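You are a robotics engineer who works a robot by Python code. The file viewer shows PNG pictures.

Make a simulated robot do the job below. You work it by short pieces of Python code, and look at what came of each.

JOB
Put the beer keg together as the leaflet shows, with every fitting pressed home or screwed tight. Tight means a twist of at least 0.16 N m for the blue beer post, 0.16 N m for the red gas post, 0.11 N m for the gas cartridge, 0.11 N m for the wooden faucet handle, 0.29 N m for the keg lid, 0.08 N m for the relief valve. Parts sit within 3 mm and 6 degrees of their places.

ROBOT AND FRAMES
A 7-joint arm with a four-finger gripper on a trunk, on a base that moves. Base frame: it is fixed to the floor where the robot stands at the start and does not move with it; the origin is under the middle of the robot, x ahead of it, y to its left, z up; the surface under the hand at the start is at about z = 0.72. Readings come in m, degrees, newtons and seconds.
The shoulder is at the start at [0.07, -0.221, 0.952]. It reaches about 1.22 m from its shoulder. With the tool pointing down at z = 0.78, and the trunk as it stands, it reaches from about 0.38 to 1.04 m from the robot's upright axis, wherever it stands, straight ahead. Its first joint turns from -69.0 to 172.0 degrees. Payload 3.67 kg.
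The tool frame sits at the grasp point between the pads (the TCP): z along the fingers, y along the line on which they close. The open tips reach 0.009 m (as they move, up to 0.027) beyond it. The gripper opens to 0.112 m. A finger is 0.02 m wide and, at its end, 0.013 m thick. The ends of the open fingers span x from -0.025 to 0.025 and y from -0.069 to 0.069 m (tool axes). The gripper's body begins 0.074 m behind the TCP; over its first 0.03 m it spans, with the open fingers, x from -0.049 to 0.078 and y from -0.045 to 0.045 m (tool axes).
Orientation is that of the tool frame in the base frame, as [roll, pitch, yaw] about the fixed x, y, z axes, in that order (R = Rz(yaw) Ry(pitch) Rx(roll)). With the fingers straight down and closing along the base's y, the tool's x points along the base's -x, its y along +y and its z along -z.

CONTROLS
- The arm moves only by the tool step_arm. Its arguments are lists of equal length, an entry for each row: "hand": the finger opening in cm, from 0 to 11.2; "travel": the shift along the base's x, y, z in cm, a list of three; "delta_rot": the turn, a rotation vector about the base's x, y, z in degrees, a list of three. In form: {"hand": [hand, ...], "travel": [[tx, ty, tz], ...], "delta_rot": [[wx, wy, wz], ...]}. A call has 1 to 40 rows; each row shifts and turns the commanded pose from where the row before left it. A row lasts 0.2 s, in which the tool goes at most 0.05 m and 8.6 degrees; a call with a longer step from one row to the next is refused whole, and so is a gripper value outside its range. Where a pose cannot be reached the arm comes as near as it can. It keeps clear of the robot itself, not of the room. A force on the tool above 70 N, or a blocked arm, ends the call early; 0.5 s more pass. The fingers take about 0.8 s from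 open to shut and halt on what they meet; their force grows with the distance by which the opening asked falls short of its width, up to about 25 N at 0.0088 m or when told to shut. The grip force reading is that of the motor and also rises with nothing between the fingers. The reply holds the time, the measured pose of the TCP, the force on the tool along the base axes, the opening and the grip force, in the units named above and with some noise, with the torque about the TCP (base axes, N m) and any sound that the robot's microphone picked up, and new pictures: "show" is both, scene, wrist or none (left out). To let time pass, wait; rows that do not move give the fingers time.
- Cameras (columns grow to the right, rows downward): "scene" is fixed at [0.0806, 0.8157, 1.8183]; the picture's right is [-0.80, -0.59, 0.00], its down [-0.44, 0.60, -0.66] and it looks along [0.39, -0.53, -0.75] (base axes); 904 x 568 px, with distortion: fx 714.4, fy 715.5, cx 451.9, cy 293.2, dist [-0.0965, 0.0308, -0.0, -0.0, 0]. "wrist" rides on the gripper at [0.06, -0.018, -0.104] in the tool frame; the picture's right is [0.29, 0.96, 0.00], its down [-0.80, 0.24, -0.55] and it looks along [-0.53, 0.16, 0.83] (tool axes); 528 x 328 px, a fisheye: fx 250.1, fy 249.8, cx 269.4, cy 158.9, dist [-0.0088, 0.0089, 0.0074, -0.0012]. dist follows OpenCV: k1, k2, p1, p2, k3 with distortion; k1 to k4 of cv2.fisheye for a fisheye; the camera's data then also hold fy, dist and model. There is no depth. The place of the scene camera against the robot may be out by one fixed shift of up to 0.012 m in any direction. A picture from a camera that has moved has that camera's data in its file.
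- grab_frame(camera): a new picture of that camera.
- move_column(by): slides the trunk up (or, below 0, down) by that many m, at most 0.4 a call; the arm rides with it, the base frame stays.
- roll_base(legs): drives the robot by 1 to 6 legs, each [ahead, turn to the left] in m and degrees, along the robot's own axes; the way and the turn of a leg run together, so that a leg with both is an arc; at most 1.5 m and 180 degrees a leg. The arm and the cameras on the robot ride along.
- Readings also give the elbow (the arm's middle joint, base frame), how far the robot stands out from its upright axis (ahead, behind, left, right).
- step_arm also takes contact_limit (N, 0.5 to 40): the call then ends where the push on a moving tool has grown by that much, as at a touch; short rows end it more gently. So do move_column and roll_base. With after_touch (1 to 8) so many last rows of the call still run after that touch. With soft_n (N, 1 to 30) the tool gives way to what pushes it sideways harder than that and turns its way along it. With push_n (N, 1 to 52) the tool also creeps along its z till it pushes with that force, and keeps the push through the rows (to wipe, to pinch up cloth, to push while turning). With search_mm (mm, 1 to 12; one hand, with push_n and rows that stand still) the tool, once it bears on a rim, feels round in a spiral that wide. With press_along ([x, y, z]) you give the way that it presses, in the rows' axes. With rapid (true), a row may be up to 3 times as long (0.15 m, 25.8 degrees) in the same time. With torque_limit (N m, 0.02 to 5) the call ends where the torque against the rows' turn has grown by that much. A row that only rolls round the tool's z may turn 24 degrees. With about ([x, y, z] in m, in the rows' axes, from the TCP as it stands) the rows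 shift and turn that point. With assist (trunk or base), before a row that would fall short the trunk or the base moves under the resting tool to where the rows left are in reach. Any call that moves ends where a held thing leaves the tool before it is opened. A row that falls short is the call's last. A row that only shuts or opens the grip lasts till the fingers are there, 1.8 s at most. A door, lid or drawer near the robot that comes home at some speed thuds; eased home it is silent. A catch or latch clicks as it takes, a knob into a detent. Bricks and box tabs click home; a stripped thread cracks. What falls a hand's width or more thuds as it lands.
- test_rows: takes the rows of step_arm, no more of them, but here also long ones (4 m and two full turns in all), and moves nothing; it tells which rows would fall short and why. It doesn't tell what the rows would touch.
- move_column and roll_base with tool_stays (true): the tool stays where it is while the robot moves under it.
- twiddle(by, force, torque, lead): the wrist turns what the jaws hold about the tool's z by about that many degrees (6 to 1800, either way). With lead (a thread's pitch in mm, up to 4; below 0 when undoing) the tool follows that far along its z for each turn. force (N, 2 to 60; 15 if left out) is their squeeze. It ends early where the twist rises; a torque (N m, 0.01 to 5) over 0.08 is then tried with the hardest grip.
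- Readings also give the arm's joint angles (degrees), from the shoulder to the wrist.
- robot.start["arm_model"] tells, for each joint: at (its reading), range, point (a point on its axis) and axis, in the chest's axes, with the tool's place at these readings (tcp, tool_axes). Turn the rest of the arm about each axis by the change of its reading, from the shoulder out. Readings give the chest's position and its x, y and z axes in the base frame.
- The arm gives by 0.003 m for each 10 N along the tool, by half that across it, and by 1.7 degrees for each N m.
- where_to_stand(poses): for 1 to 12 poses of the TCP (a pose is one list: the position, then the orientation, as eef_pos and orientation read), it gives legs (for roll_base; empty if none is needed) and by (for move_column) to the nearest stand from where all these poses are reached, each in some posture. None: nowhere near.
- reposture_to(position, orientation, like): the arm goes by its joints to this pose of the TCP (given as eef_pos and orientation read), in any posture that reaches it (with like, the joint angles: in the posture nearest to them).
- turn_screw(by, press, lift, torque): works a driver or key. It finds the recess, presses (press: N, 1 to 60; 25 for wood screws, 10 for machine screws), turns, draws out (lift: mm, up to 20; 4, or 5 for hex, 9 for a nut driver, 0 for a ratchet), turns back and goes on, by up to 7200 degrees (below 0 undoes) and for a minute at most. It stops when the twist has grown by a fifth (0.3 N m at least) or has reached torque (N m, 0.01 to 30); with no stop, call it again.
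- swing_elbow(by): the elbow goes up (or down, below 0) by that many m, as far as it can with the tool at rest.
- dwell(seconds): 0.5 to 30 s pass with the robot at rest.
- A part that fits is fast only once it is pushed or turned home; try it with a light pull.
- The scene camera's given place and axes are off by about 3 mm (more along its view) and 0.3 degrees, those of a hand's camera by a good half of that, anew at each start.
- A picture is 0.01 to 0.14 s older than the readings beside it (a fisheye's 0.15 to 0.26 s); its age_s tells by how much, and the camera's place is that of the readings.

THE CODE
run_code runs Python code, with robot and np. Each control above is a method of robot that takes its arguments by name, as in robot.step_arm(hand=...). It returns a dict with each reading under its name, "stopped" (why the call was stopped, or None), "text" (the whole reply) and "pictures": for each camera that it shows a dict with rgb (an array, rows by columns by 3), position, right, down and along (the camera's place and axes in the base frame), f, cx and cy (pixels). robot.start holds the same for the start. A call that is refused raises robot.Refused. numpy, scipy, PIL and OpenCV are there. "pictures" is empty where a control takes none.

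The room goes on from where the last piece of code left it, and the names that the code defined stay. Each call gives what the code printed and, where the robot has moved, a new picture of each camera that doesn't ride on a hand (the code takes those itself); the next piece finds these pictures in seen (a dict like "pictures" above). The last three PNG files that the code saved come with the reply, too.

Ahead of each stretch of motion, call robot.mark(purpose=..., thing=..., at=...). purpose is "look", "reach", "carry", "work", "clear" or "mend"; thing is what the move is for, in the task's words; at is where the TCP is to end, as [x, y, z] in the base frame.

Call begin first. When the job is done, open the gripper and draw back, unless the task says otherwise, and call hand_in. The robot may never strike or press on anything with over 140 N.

Request:
begin()

```text
The code runs in /workdir/runs/start0.
time: 0.0
eef_pos: [0.635, 0.0202, 1.1135]
orientation: [179.9, 0.0, -179.9]
wrist_force: [0.3, -0.2, 0.6]
torque: [-0.01, 0.0, 0.02]
opening: 0.1119
grip_force: 0.1
joint angles: [167.2, -1.8, 25.8, 95.9, -4.2, -71.8, 26.9]
elbow: [0.2158, -0.1879, 1.4511]
trunk travel left (down, up): [-0.4, 0.44]
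robot x, y, heading: [0.0034, -0.0005, 0.1]
stands out: [0.696, 0.28, 0.3, 0.3]
chest position: [-0.0005, 0.0008, 0.9529]
chest axes: [[1.0, 0.0, -0.0001], [0.0, 1.0, 0.0002], [0.0001, -0.0002, 1.0]]
at 0 s; pictures: scene
```

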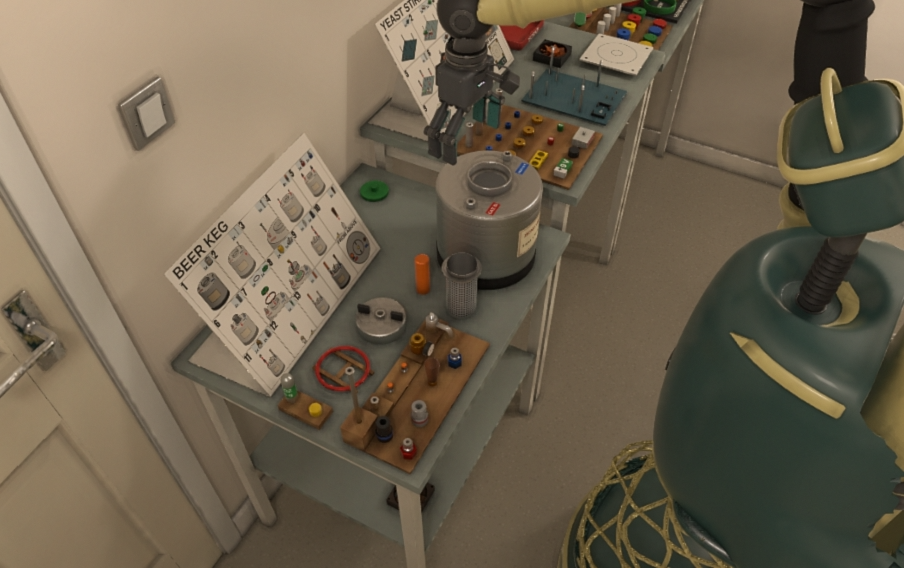

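```python
import cv2, os, json
from PIL import Image
print({k:v for k,v in robot.start.items() if k not in('pictures','text')})
s=robot.grab_frame(camera='scene'); w=robot.grab_frame(camera='wrist')
print(s.keys()); print(w['text'])
ps=s['pictures']['scene']; pw=w['pictures']['wrist']
print({k:v for k,v in ps.items() if k!='rgb'}); print({k:v for k,v in pw.items() if k!='rgb'})
def crop(img,x0,y0,x1,y1,sc,name):
    c=cv2.resize(img[y0:y1,x0:x1],None,fx=sc,fy=sc,interpolation=cv2.INTER_CUBIC)
    Image.fromarray(c).save(name)
crop(ps['rgb'],160,125,400,400,4,'leaf.png')
crop(ps['rgb'],270,140,570,490,3.5,'parts.png')
crop(pw['rgb'],0,0,528,328,2.5,'w.png')
```

```text
{'stopped': None, 'time': 0.0, 'eef_pos': [0.635, 0.0202, 1.1135], 'orientation': [179.9, 0.0, -179.9], 'wrist_force': [0.3, -0.2, 0.6], 'torque': [-0.01, 0.0, 0.02], 'opening': 0.1119, 'grip_force': 0.1, 'joint angles': [167.2, -1.8, 25.8, 95.9, -4.2, -71.8, 26.9], 'elbow': [0.2158, -0.1879, 1.4511], 'trunk travel left (down, up)': [-0.4, 0.44], 'robot x, y, heading': [0.0034, -0.0005, 0.1], 'stands out': [0.696, 0.28, 0.3, 0.3], 'chest position': [-0.0005, 0.0008, 0.9529], 'chest axes': [[1.0, 0.0, -0.0001], [0.0, 1.0, 0.0002], [0.0001, -0.0002, 1.0]], 'arm_model': {'at': [167.19, -1.81, 25.81, 95.92, -4.15, -71.78, 26.86], 'range': [[-66.0, 170.0], [-23.0, 147.0], [-147.0, 147.0], [2.0, 144.0], [-164.0, 164.0], [-115.0, 115.0], [-172.0, 172.0]], 'point': [[0.0699, -0.136, 0.0001], [0.0699, -0.2213, 0.0001], [0.1044, -0.2163, 0.1522], [0.217, -0.1889, 0.4992], [0.3585, -0.1201, 0.4858], [0.6351, 0.0201, 0.3839], [0.6351, 0.0201, 0.3289]], 'axis': [[0.0, -1.0, 0.0002], [0.9751, 0.0, -0.2215], [0.2214, 0.0318, 0.9747], [-0.4308, 0.8998, 0.0685], [0.8474, 0.4295, -0.3123], [0.4522, -0.8919, 0.0003], [0.0004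, -0.0001, -1.0]], 'slides': [False, False, False, False, False, False, False], 'tcp': [0.6352, 0.0201, 0.1624], 'tool_axes': [[-1.0, -0.0004, -0.0004], [-0.0004, 1.0, -0.0001], [0.0004, -0.0001, -1.0]]}}
dict_keys(['stopped', 'text', 'taken', 'pictures'])
taken
{'position': array([0.0806, 0.8157, 1.8183]), 'right': array([-0.8047, -0.5936,  0.    ]), 'down': array([-0.4437,  0.6015, -0.6644]), 'along': array([ 0.3944, -0.5346, -0.7474]), 'f': 714.4, 'cx': 451.9, 'cy': 293.2, 'fy': 715.5, 'dist': array([-0.0965,  0.0308, -0.    , -0.    ,  0.    ]), 'model': 'radial', 'age_s': 0.07}
{'position': array([0.5766, 0.002 , 1.217 ]), 'right': array([-0.2886,  0.9575,  0.001 ]), 'down': array([0.7969, 0.2396, 0.5545]), 'along': array([ 0.5306,  0.1609, -0.8322]), 'f': 250.1, 'cx': 269.4, 'cy': 158.9, 'fy': 249.8, 'dist': array([-0.0088,  0.0089,  0.0074, -0.0012]), 'model': 'fisheye', 'age_s': 0.223}
at 0 s; pictures: leaf.png, parts.png, w.png
```

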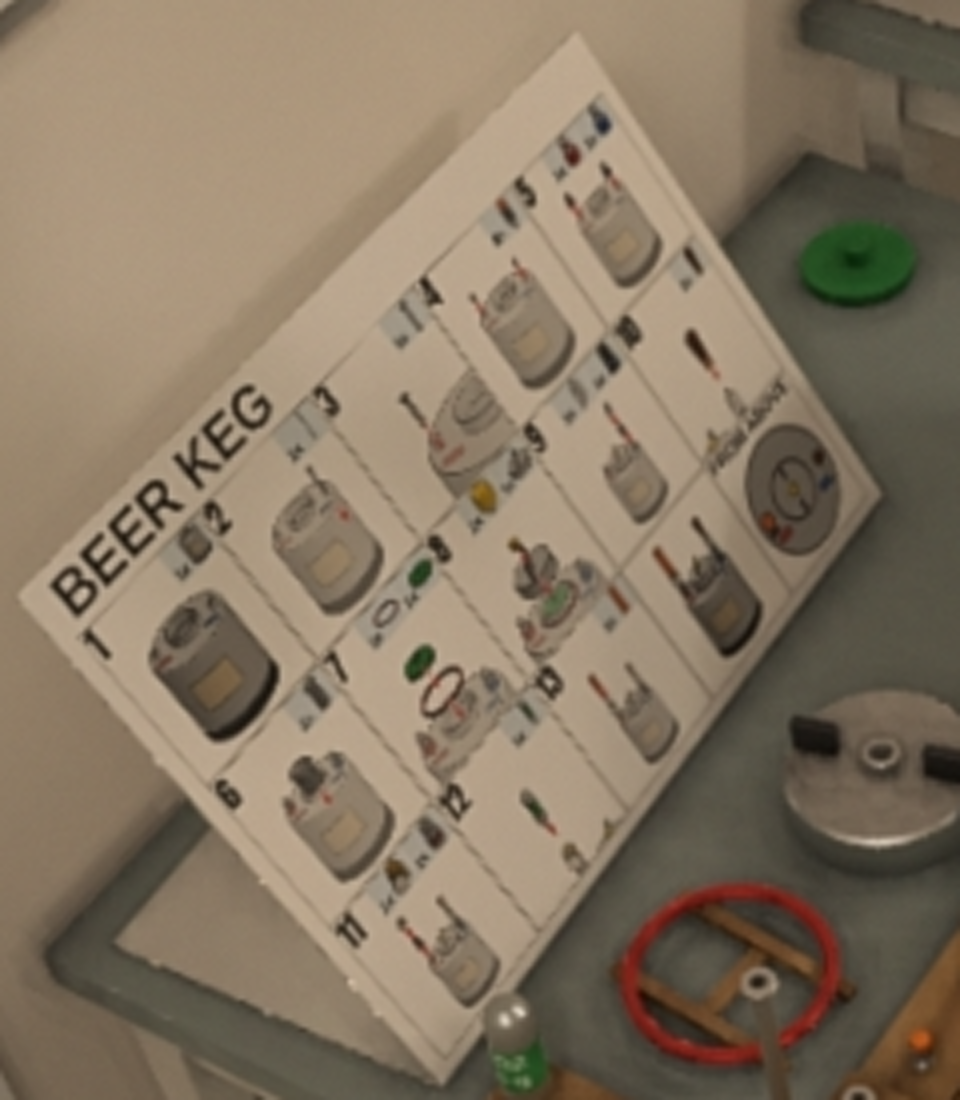

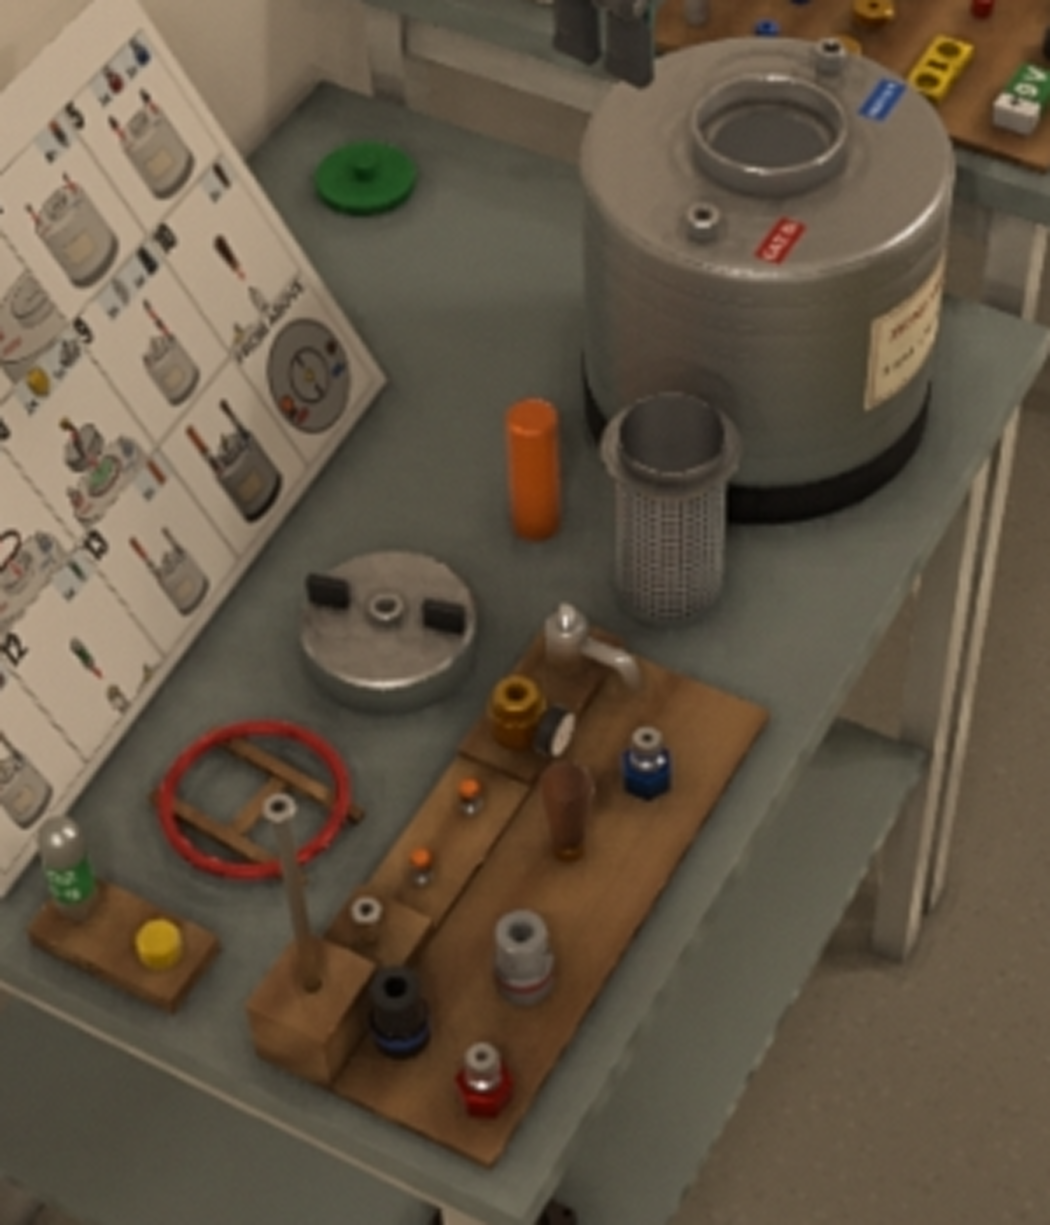

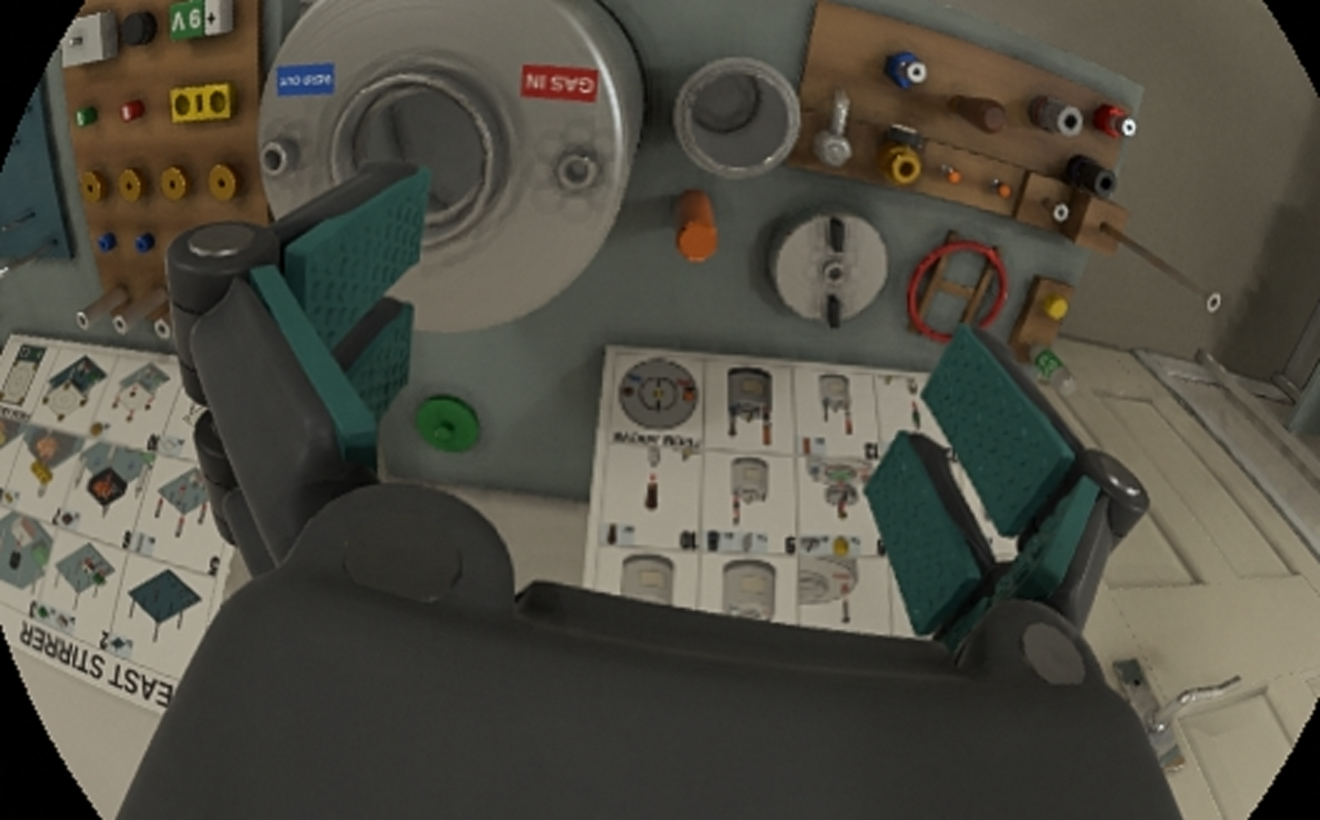

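```python
from scipy.spatial.transform import Rotation as Rot
def avg(cam,n=8):
    L=[robot.grab_frame(camera=cam)['pictures'][cam] for i in range(n)]
    p=dict(L[-1]); p['rgb']=np.clip(np.mean([l['rgb'].astype(float) for l in L],0)+.5,0,255).astype(np.uint8)
    for k in('position','right','down','along'): p[k]=np.mean([l[k] for l in L],0)
    return p
def Rc(p):
    M=np.array([p['right'],p['down'],p['along']]); U,S,V=np.linalg.svd(M); return U@V
def Km(p): return np.array([[p['f'],0,p['cx']],[0,p['fy'],p['cy']],[0,0,1.]])
def proj(p,X):
    X=np.atleast_2d(np.array(X,float)); c=(X-p['position'])@Rc(p).T
    if p['model']=='fisheye':
        r=np.hypot(c[:,0],c[:,1]); th=np.arctan2(r,c[:,2]); k=p['dist']
        td=th*(1+k[0]*th**2+k[1]*th**4+k[2]*th**6+k[3]*th**8); s=td/np.maximum(r,1e-12)
        return np.c_[p['cx']+p['f']*c[:,0]*s,p['cy']+p['fy']*c[:,1]*s]
    x=c[:,0]/c[:,2];y=c[:,1]/c[:,2];r2=x*x+y*y;k=p['dist'];s=1+k[0]*r2+k[1]*r2*r2
    return np.c_[p['cx']+p['f']*x*s,p['cy']+p['fy']*y*s]
def ray(p,u,v):
    x=(u-p['cx'])/p['f'];y=(v-p['cy'])/p['fy'];k=p['dist']
    if p['model']=='fisheye':
        td=np.hypot(x,y);th=td
        for i in range(20): th=td/(1+k[0]*th**2+k[1]*th**4+k[2]*th**6+k[3]*th**8)
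        d=np.array([x/max(td,1e-12)*np.sin(th),y/max(td,1e-12)*np.sin(th),np.cos(th)])
    else:
        a,b=x,y
        for i in range(20):
            r2=a*a+b*b;s=1+k[0]*r2+k[1]*r2*r2;a=x/s;b=y/s
        d=np.array([a,b,1.]);d/=np.linalg.norm(d)
    return Rc(p).T@d
def onz(p,u,v,z):
    d=ray(p,u,v);return p['position']+d*(z-p['position'][2])/d[2]
def tri(*obs):
    A=np.zeros((3,3));b=np.zeros(3)
    for p,u,v in obs:
        d=ray(p,u,v);M=np.eye(3)-np.outer(d,d);A+=M;b+=M@p['position']
    X=np.linalg.solve(A,b)
    return X,[np.round(proj(p,X)[0]-[u,v],1) for p,u,v in obs]
S0=avg('scene',16);W0=avg('wrist',16)
src=np.float32([[165.0,274.0],[304.0,133],[380.5,248.5],[270.5,396]])
H=cv2.getPerspectiveTransform(src,np.float32([[0,0],[1500,0],[1500,1050],[0,1050]]))
im=cv2.warpPerspective(S0['rgb'],H,(1500,1050),flags=cv2.INTER_LANCZOS4)
im=cv2.addWeighted(im,1.9,cv2.GaussianBlur(im,(0,0),7),-0.7,0)
Image.fromarray(im).save('leaf.png')
crop(W0['rgb'][::-1,::-1],150,60,310,200,7,'w.png')
```

```text
at 0 s; pictures: leaf.png, w.png
```

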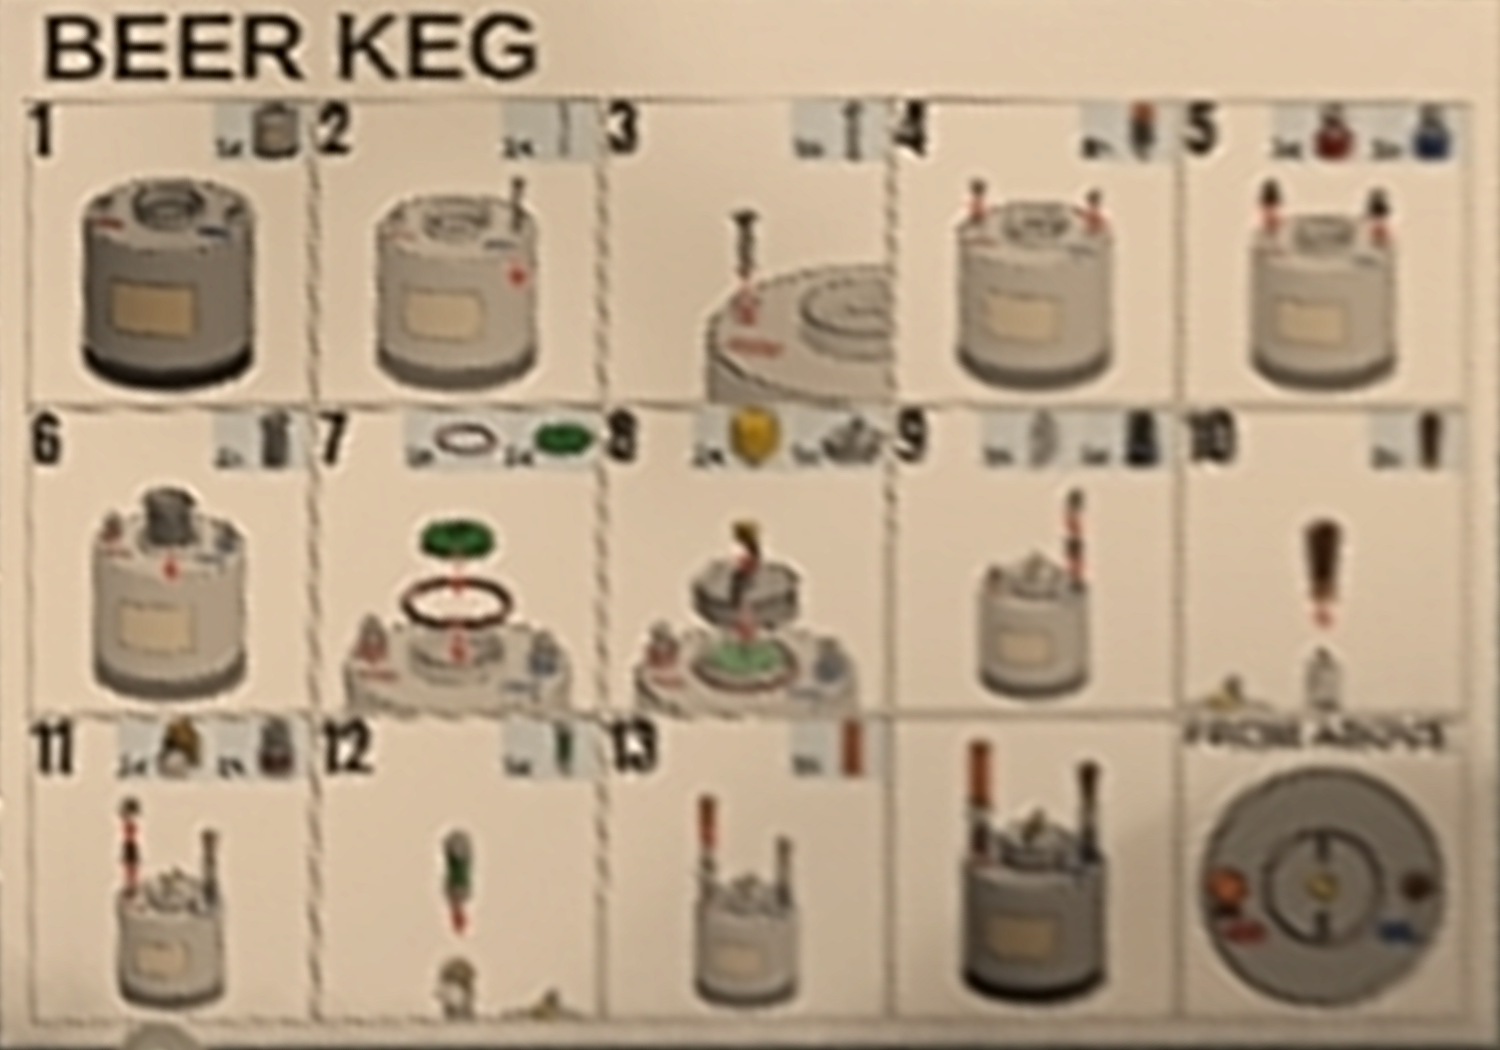

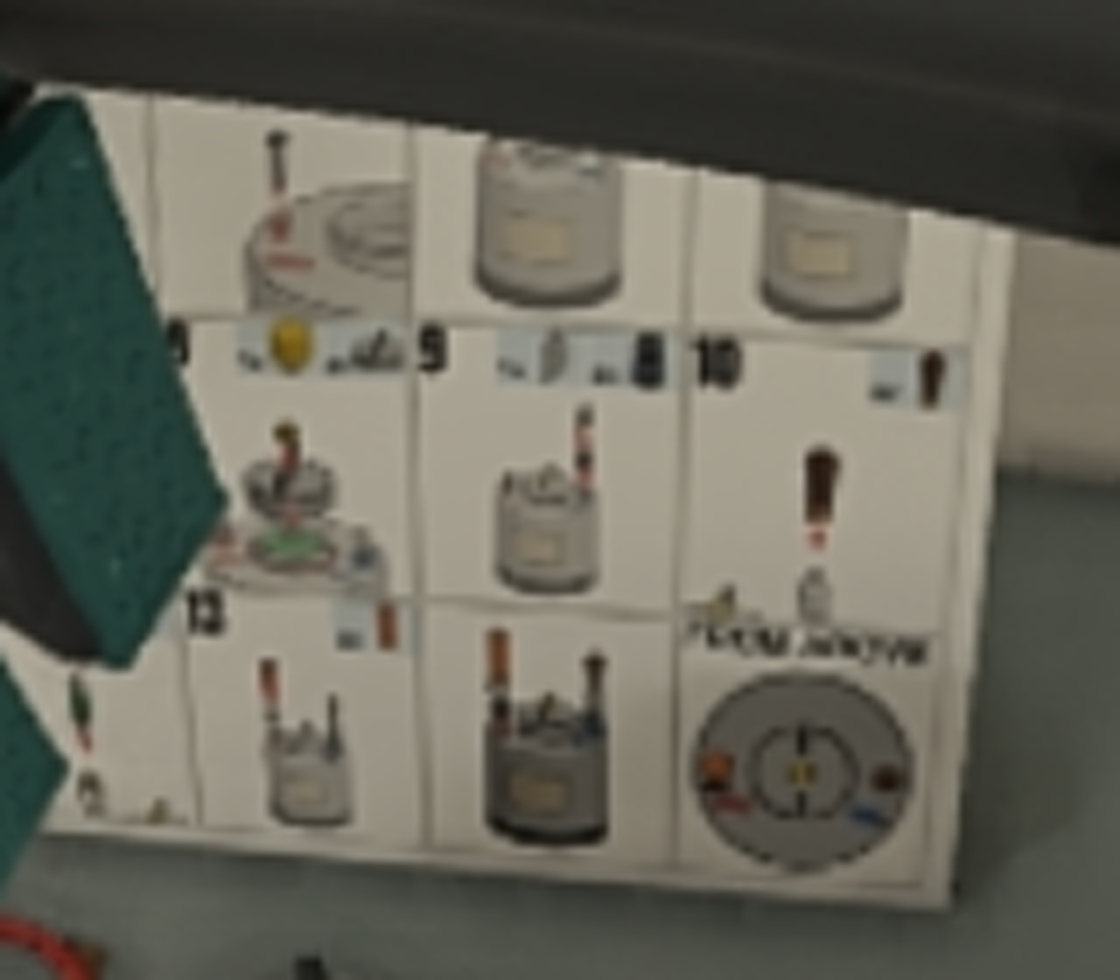

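```python
from PIL import ImageDraw
def grid(p,x0,y0,x1,y1,sc,name,step=10,pts=None,gain=1.0,lines=None):
    img=np.clip(p['rgb'].astype(float)*gain,0,255).astype(np.uint8)
    c=cv2.resize(img[y0:y1,x0:x1],None,fx=sc,fy=sc,interpolation=cv2.INTER_CUBIC)
    I=Image.fromarray(c);d=ImageDraw.Draw(I)
    f=lambda u,v:((u-x0+.5)*sc-.5,(v-y0+.5)*sc-.5)
    for x in range((x0//step+1)*step,x1,step):
        X=f(x,0)[0];d.line([(X,0),(X,8)],fill=(255,255,0));d.text((X+2,8),str(x),fill=(255,255,0))
        for y in range((y0//step+1)*step,y1,step):
            Y=f(0,y)[1];d.point([(X,Y),(X+1,Y),(X,Y+1),(X-1,Y),(X,Y-1)],fill=(0,255,255))
    for y in range((y0//step+1)*step,y1,step):
        Y=f(0,y)[1];d.line([(0,Y),(8,Y)],fill=(255,255,0));d.text((10,Y-5),str(y),fill=(255,255,0))
    if pts is not None:
        for u,v in pts:
            X,Y=f(u,v);d.line([(X-5,Y),(X+5,Y)],fill=(255,0,255));d.line([(X,Y-5),(X,Y+5)],fill=(255,0,255))
    if lines is not None:
        for L in lines:
            for u,v in L:
                X,Y=f(u,v);d.ellipse([X-1,Y-1,X+1,Y+1],fill=(255,0,255))
    I.save(name);return I
grid(S0,270,290,500,480,6,'a.png',gain=1.4)
grid(W0,310,0,500,170,7,'b.png',gain=1.4)
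grid(S0,350,130,560,330,6,'c.png',gain=1.4)
```

```text
at 0 s; pictures: a.png, b.png, c.png
```

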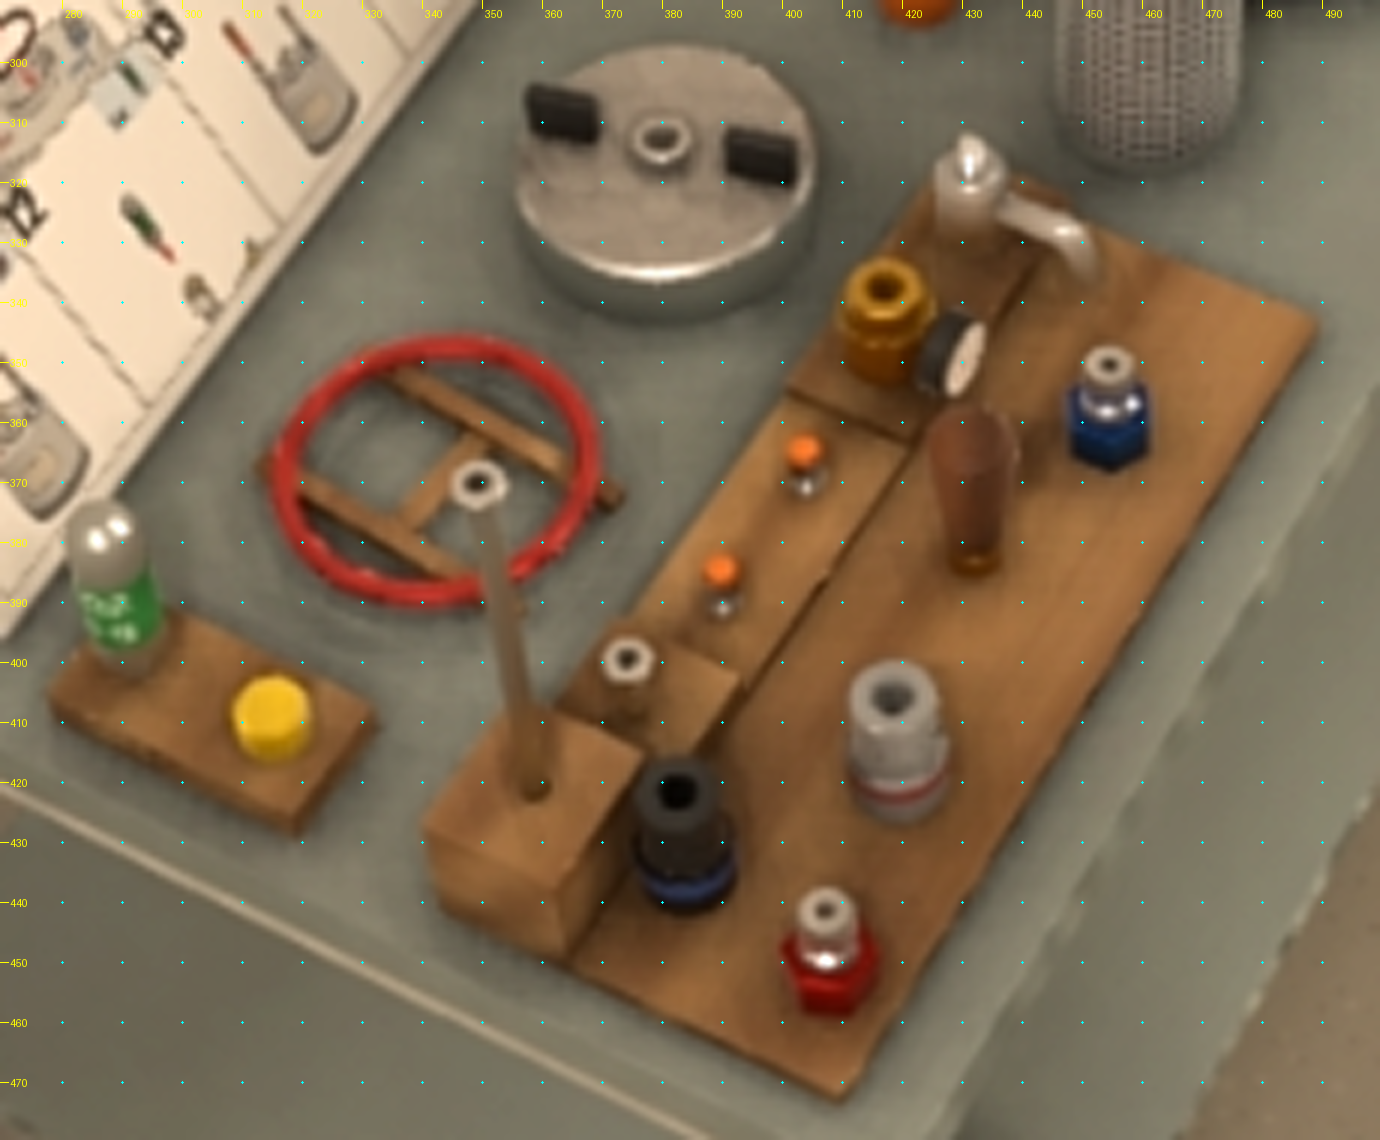

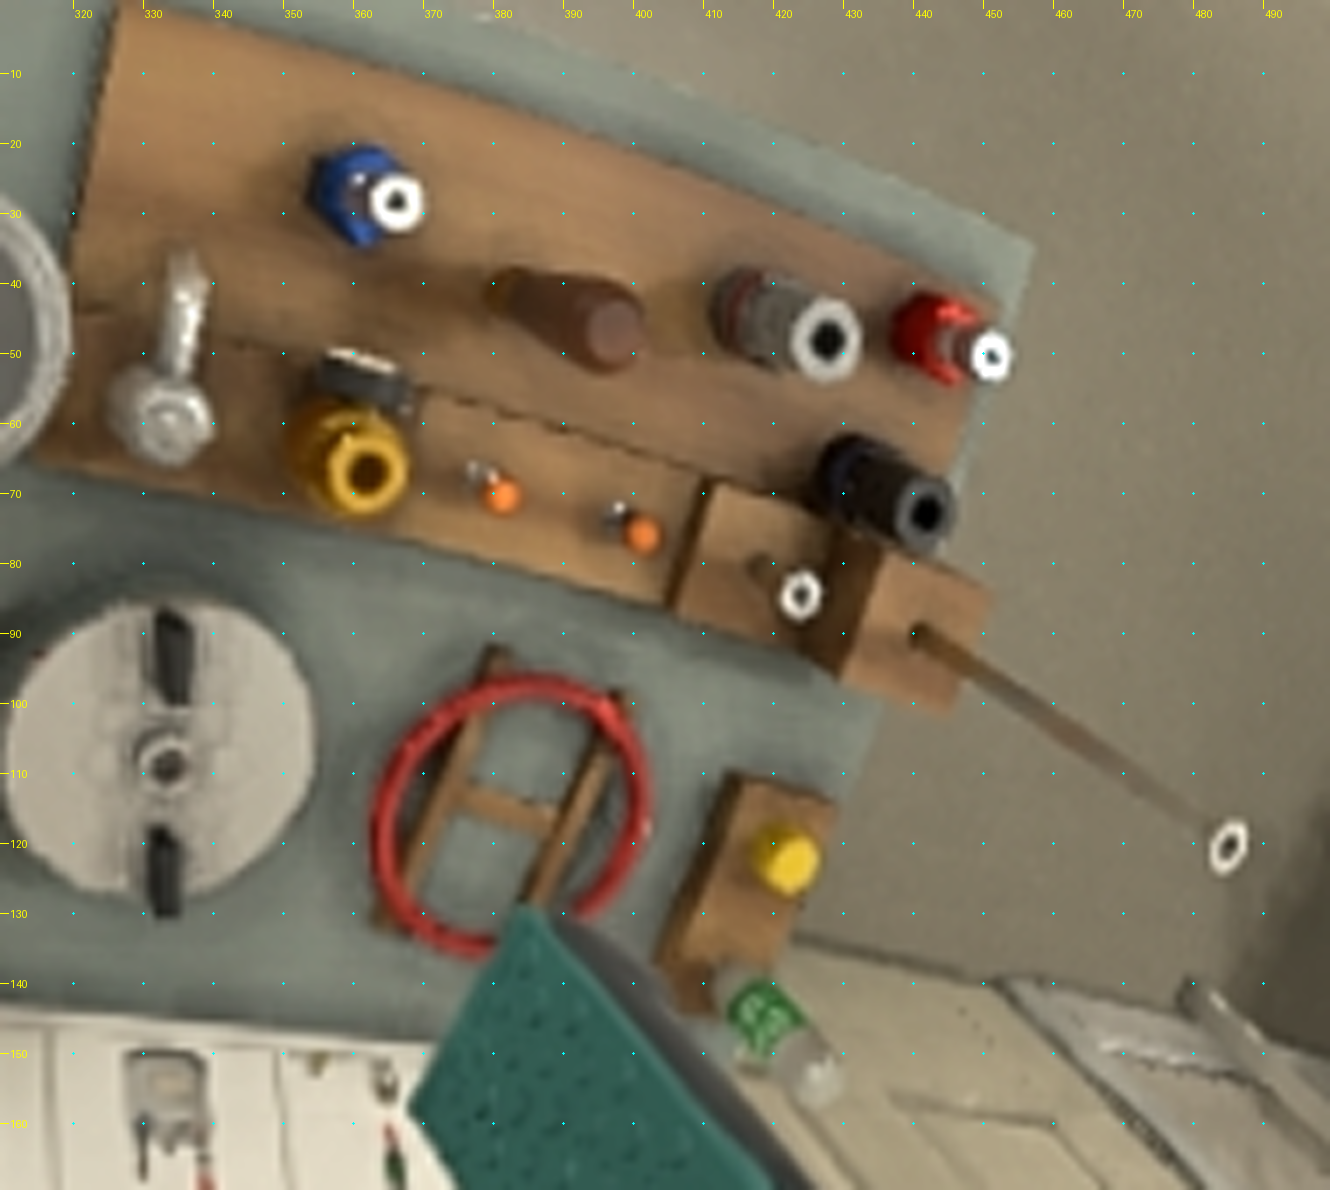

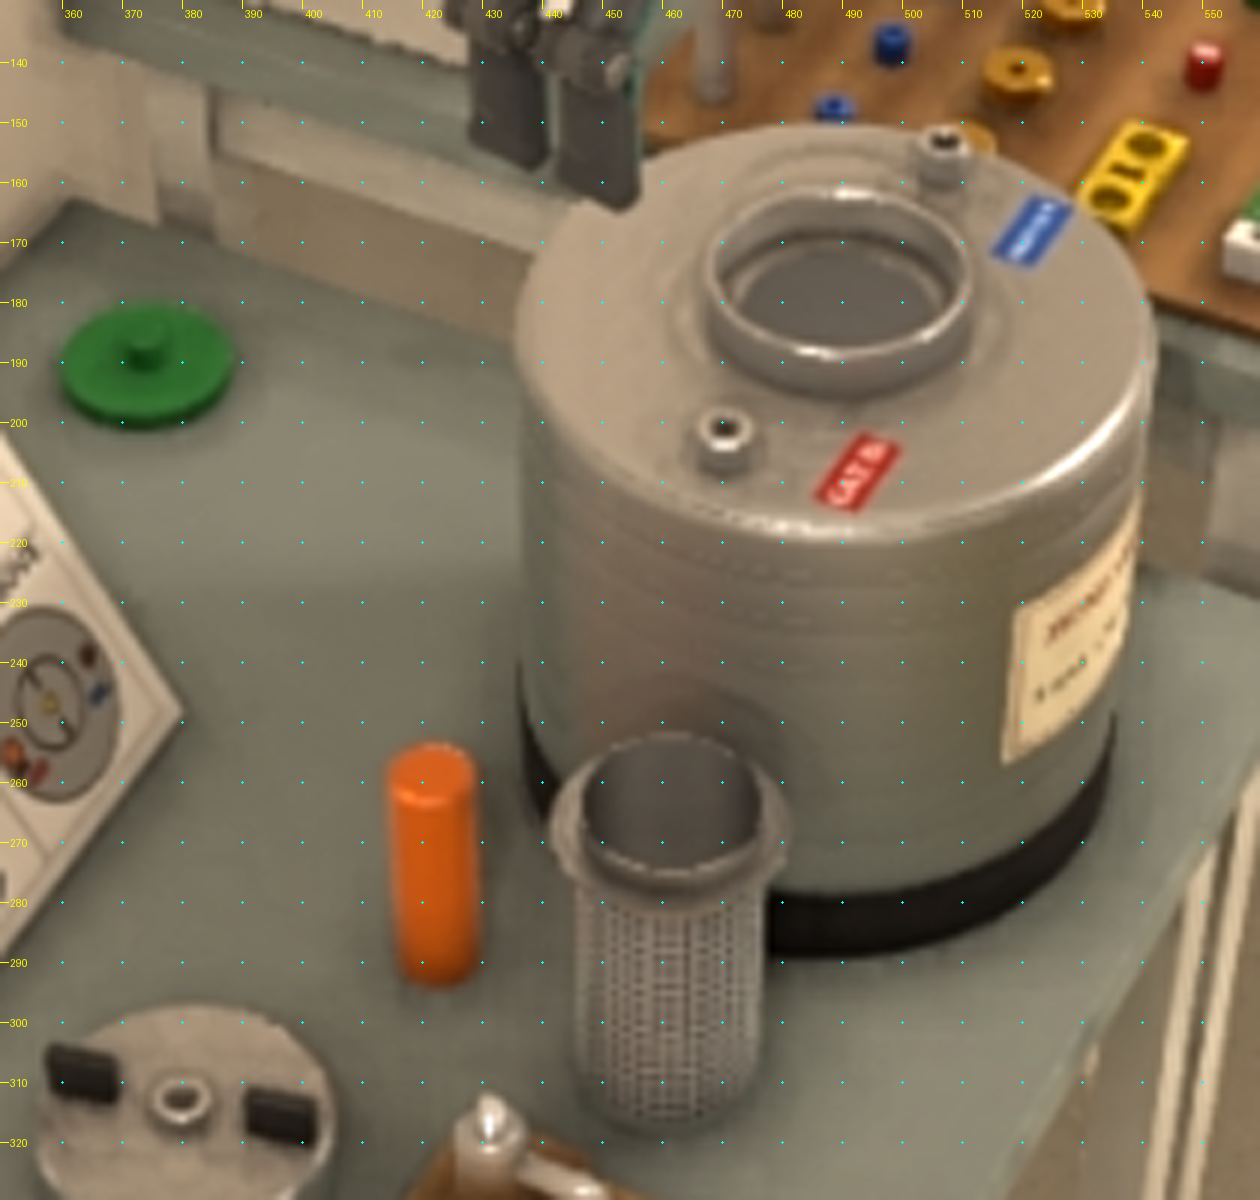

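```python
grid(W0,60,0,330,200,5,'a.png',gain=1.4)
grid(S0,400,0,540,180,6,'b.png',gain=1.8)
grid(W0,330,110,480,280,6,'c.png',gain=1.8)
```

```text
at 0 s; pictures: a.png, b.png, c.png
```

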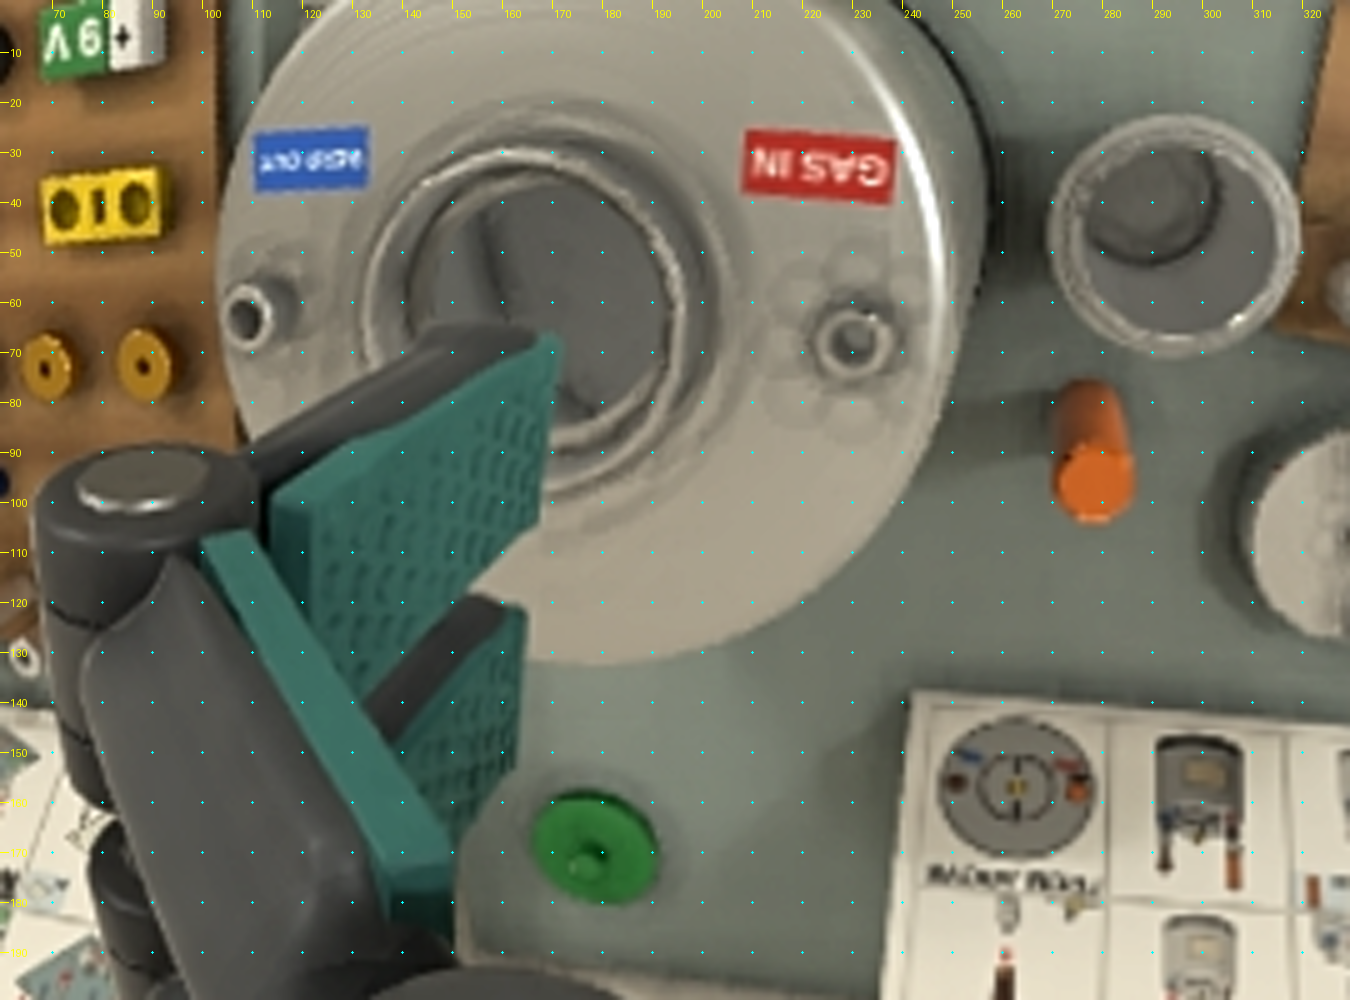

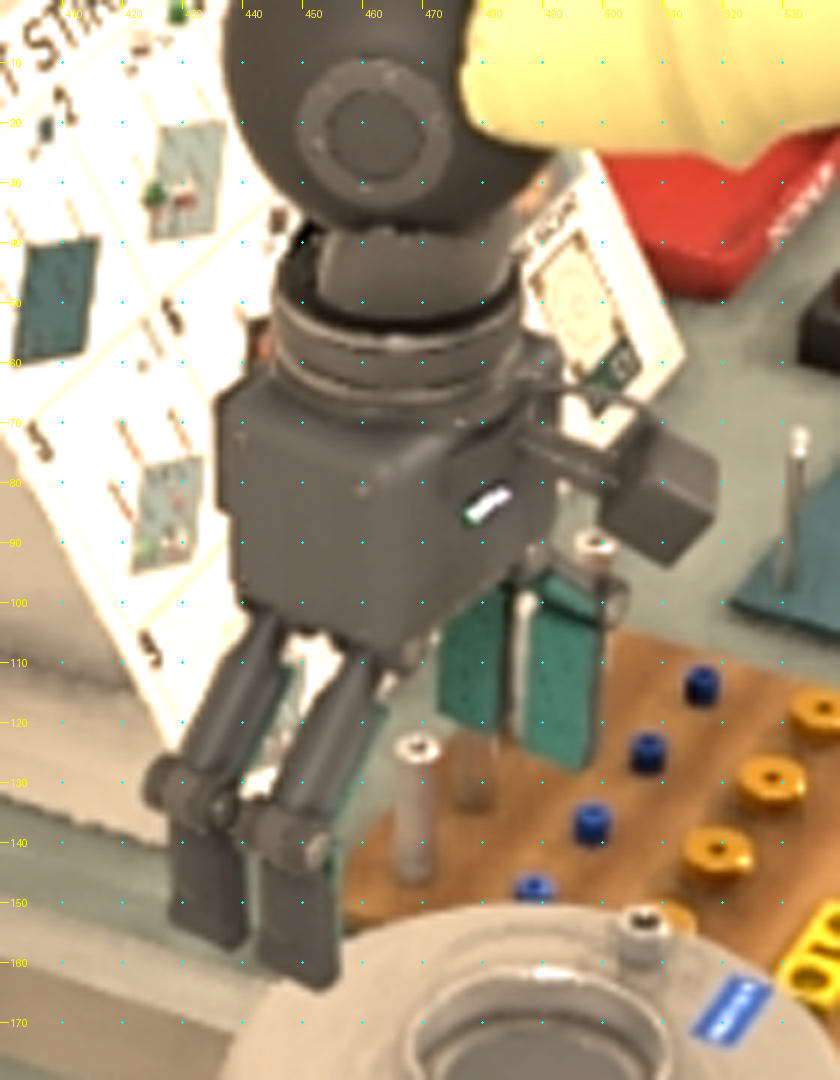

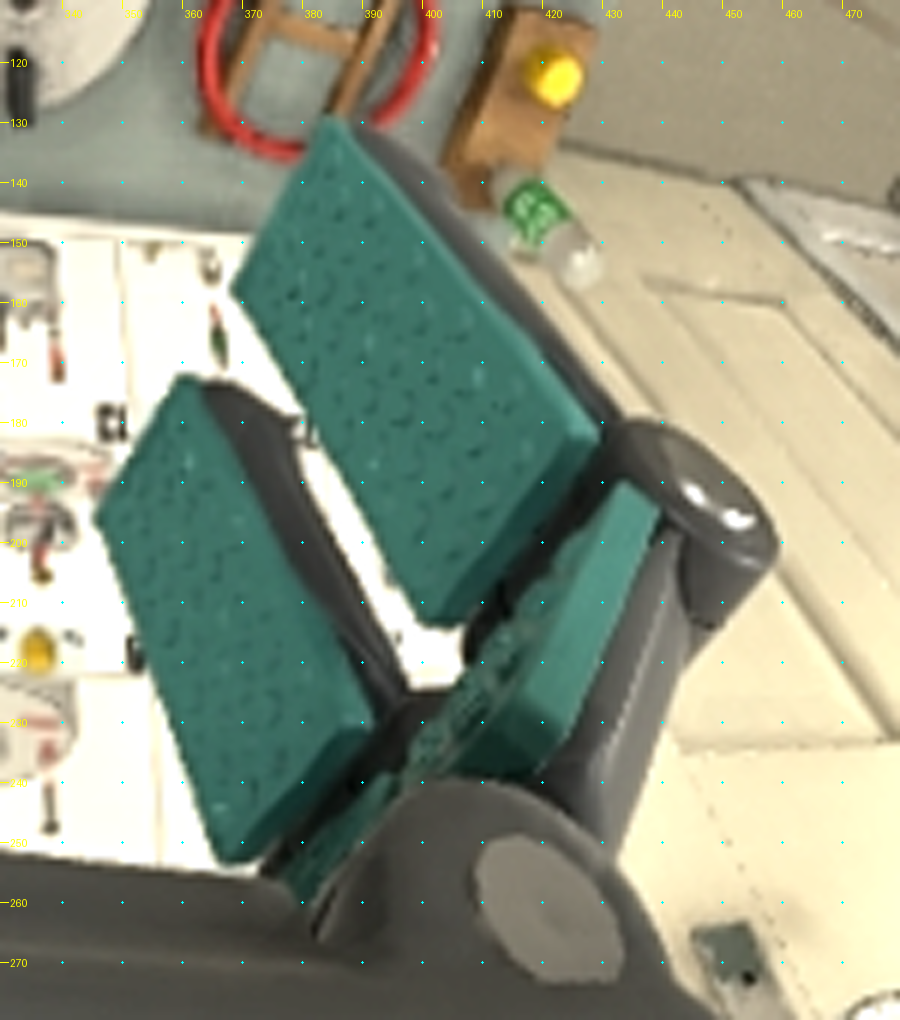

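```python
np.set_printoptions(precision=4,suppress=True,linewidth=160)
obs={'long':((349.4,370.1),(485.0,120.3)),'longbase':((358.3,420.5),(440.5,90.0)),'short':((374.2,399.6),(424.0,84.5)),'pop1':((389.8,384.6),(401.4,76.0)),'pop2':((403.6,364.6),(381.3,70.4)),
'red':((407.2,441.3),(451.1,50.4)),'blue':((454.4,350.4),(366.2,28.3)),'black':((382.5,421.5),(441.9,72.9)),'grey':((418.3,406.0),(427.7,48.2)),
'handle':((431.8,362.0),(397.0,47.0)),'reg':((417,337.6),(361.9,67.1)),'faucet':((431,313.5),(333.6,60.8)),'lidhole':((379.7,312.6),(333.3,108.7)),
'relief':((314.9,407.6),(422.6,122.9)),'cart':((286.5,377.5),(425.5,153.5)),'sleeve':((421.5,258.3),(278.3,97.0)),'basket':((461.4,263.5),(295.0,47.5)),
'gas':((470.4,201.0),(230.2,68.0)),'beer':((507.1,153.3),(108.8,63.3)),'neck':((489.3,175.0),(164.3,60.3)),'green':((373.8,185.6),(176.6,172.8)),'ring':((342.3,368.0),(382.3,116.0)),
'boardc':((489.2,343.5),(326.5,-2)),'tablec':((417.5,487.5),(457.2,34.3)),'leafBR':((380.5,248.5),(242.3,137.7))}
P0={}
for k,(a,b) in obs.items():
    X,r=tri((S0,*a),(W0,*b));P0[k]=X;print(k,X,r)
# pad corners in the tool frame
def Rt(o): return Rot.from_euler('xyz',o,degrees=True).as_matrix()
R0=Rt(robot.start['orientation']);T0=np.array(robot.start['eef_pos'])
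def onplane(p,u,v,o,n):
    d=ray(p,u,v);return p['position']+d*np.dot(o-p['position'],n)/np.dot(d,n)
for nm,uv,sg in [('R tip out',(384.5,129),1),('R tip in',(368,158),1),('R2 tip in',(360,172),1),('R2 tip out',(345.5,196),1),('R root',(424,181),1),('R root in',(399,212),1),('R2 root in',(386,230),1),('L tip out',(171.5,67),-1),('L tip in',(168,103),-1),('L2 tip in',(165,122),-1),('L2 tip out',(163,153),-1)]:
    X=onplane(W0,*uv,T0+R0[:,1]*sg*.056,R0[:,1]);print(nm,R0.T@(X-T0))
```

```text
long [0.5858 0.3933 0.9187] [array([1.4, 0.7]), array([-0.1,  1.4])]
longbase [0.5865 0.3927 0.7702] [array([1.8, 0.8]), array([-0. ,  1.5])]
short [0.5934 0.3442 0.7694] [array([1.4, 0.6]), array([0. , 1.2])]
pop1 [0.6007 0.2947 0.751 ] [array([1.3, 0.5]), array([0. , 1.2])]
pop2 [0.6085 0.2456 0.7513] [array([1.3, 0.5]), array([0.1, 1.2])]
red [0.4966 0.3734 0.7681] [array([1.4, 0.4]), array([0. , 1.1])]
blue [0.5448 0.1746 0.7694] [array([1.3, 0.3]), array([0.2, 1.3])]
black [0.5514 0.3712 0.7739] [array([1.4, 0.5]), array([0. , 1.2])]
grey [0.522  0.3107 0.774 ] [array([1.4, 0.4]), array([0.1, 1.2])]
handle [0.5519 0.234  0.7933] [array([0.9, 0.3]), array([0.1, 0.9])]
reg [0.6165 0.1943 0.7727] [array([1.3, 0.4]), array([0.1, 1.3])]
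faucet [0.6259 0.1369 0.7799] [array([2. , 0.6]), array([0.2, 2.1])]
lidhole [0.7197 0.1804 0.7573] [array([1.5, 0.8]), array([-0. ,  1.7])]
relief [0.677  0.4102 0.7478] [array([1.3, 0.8]), array([-0.1,  1.1])]
cart [0.7271 0.4169 0.8043] [array([1.3, 0.9]), array([-0.1,  1.2])]
sleeve [0.7108 0.0587 0.8138] [array([1. , 0.5]), array([0. , 1.3])]
basket [0.6175 0.0534 0.8525] [array([1.4, 0.3]), array([0.3, 1.8])]
gas [ 0.6519 -0.0211  0.9368] [array([1.3, 0.4]), array([0.3, 2.2])]
beer [ 0.6728 -0.175   0.9446] [array([ 0.8, -0. ]), array([0.6, 1.1])]
neck [ 0.6587 -0.0963  0.9466] [array([2.3, 0.3]), array([1.1, 3.6])]
green [ 0.9934 -0.1173  0.7384] [array([0.9, 1.1]), array([-0.3,  1.2])]
ring [0.7051 0.309  0.7299] [array([1.6, 0.9]), array([-0.1,  1.5])]
boardc [0.5176 0.0961 0.7295] [array([2. , 0.1]), array([0.5, 1.9])]
tablec [0.4461 0.411  0.7205] [array([2. , 0.4]), array([0.1, 1.5])]
leafBR [0.8553 0.0226 0.726 ] [array([1. , 0.7]), array([-0.1,  1.2])]
R tip out [0.0238 0.056  0.0069]
R tip in [0.0042 0.056  0.0073]
R2 tip in [-0.0059  0.056   0.0072]
R2 tip out [-0.025   0.056   0.0071]
R root [ 0.0237  0.056  -0.0374]
R root in [ 0.0054  0.056  -0.0365]
R2 root in [-0.0056  0.056  -0.0372]
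L tip out [ 0.0231 -0.056   0.0098]
L tip in [ 0.003  -0.056   0.0119]
L2 tip in [-0.0074 -0.056   0.0101]
L2 tip out [-0.028  -0.056   0.0106]
at 0 s; pictures: none, as the robot has not moved
```

```python
L=[robot.grab_frame(camera='wrist')['pictures']['wrist'] for i in range(6)]
for l in L: print(l['position'],l['right'],l['along'])
print(R0.T@(W0['position']-T0), (Rc(W0)@R0))
poses=[[0.586,0.393,0.94,180,0,180],[0.586,0.393,1.18,180,0,180],[0.673,-0.175,1.17,180,0,180],[0.673,-0.175,0.97,180,0,180],[0.497,0.373,0.77,180,0,180],[0.993,-0.117,0.76,180,0,180],[0.727,0.417,0.8,180,0,180],[0.652,-0.02,1.25,180,0,180]]
r=robot.where_to_stand(poses=poses);print(r['text'])
cur=T0.copy();tr=[]
for p in poses: tr.append(list((np.array(p[:3])-cur)*100));cur=np.array(p[:3])
print(robot.test_rows(hand=[4]*len(tr),travel=tr,delta_rot=[[0,0,0]]*len(tr))['text'])
```

```text
[0.5766 0.002  1.217 ] [-0.2886  0.9575  0.001 ] [ 0.5306  0.1609 -0.8322]
[0.5766 0.002  1.217 ] [-0.2886  0.9575  0.001 ] [ 0.5306  0.1609 -0.8322]
[0.5766 0.002  1.217 ] [-0.2886  0.9575  0.001 ] [ 0.5306  0.1609 -0.8322]
[0.5766 0.002  1.217 ] [-0.2886  0.9575  0.001 ] [ 0.5306  0.1609 -0.8322]
[0.5766 0.002  1.217 ] [-0.2886  0.9575  0.001 ] [ 0.5306  0.1609 -0.8322]
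[0.5766 0.002  1.217 ] [-0.2886  0.9575  0.001 ] [ 0.5306  0.1609 -0.8322]
[ 0.0584 -0.0179 -0.1035] [[ 0.2869  0.9579  0.0006]
 [-0.7974  0.2392 -0.5541]
 [-0.5309  0.1585  0.8325]]
legs: [[0.0, 45.0], [0.1061, 0.0], [0.0, -30.0]]
by: 0.1
every row is in reach
at 0 s; pictures: scene
```

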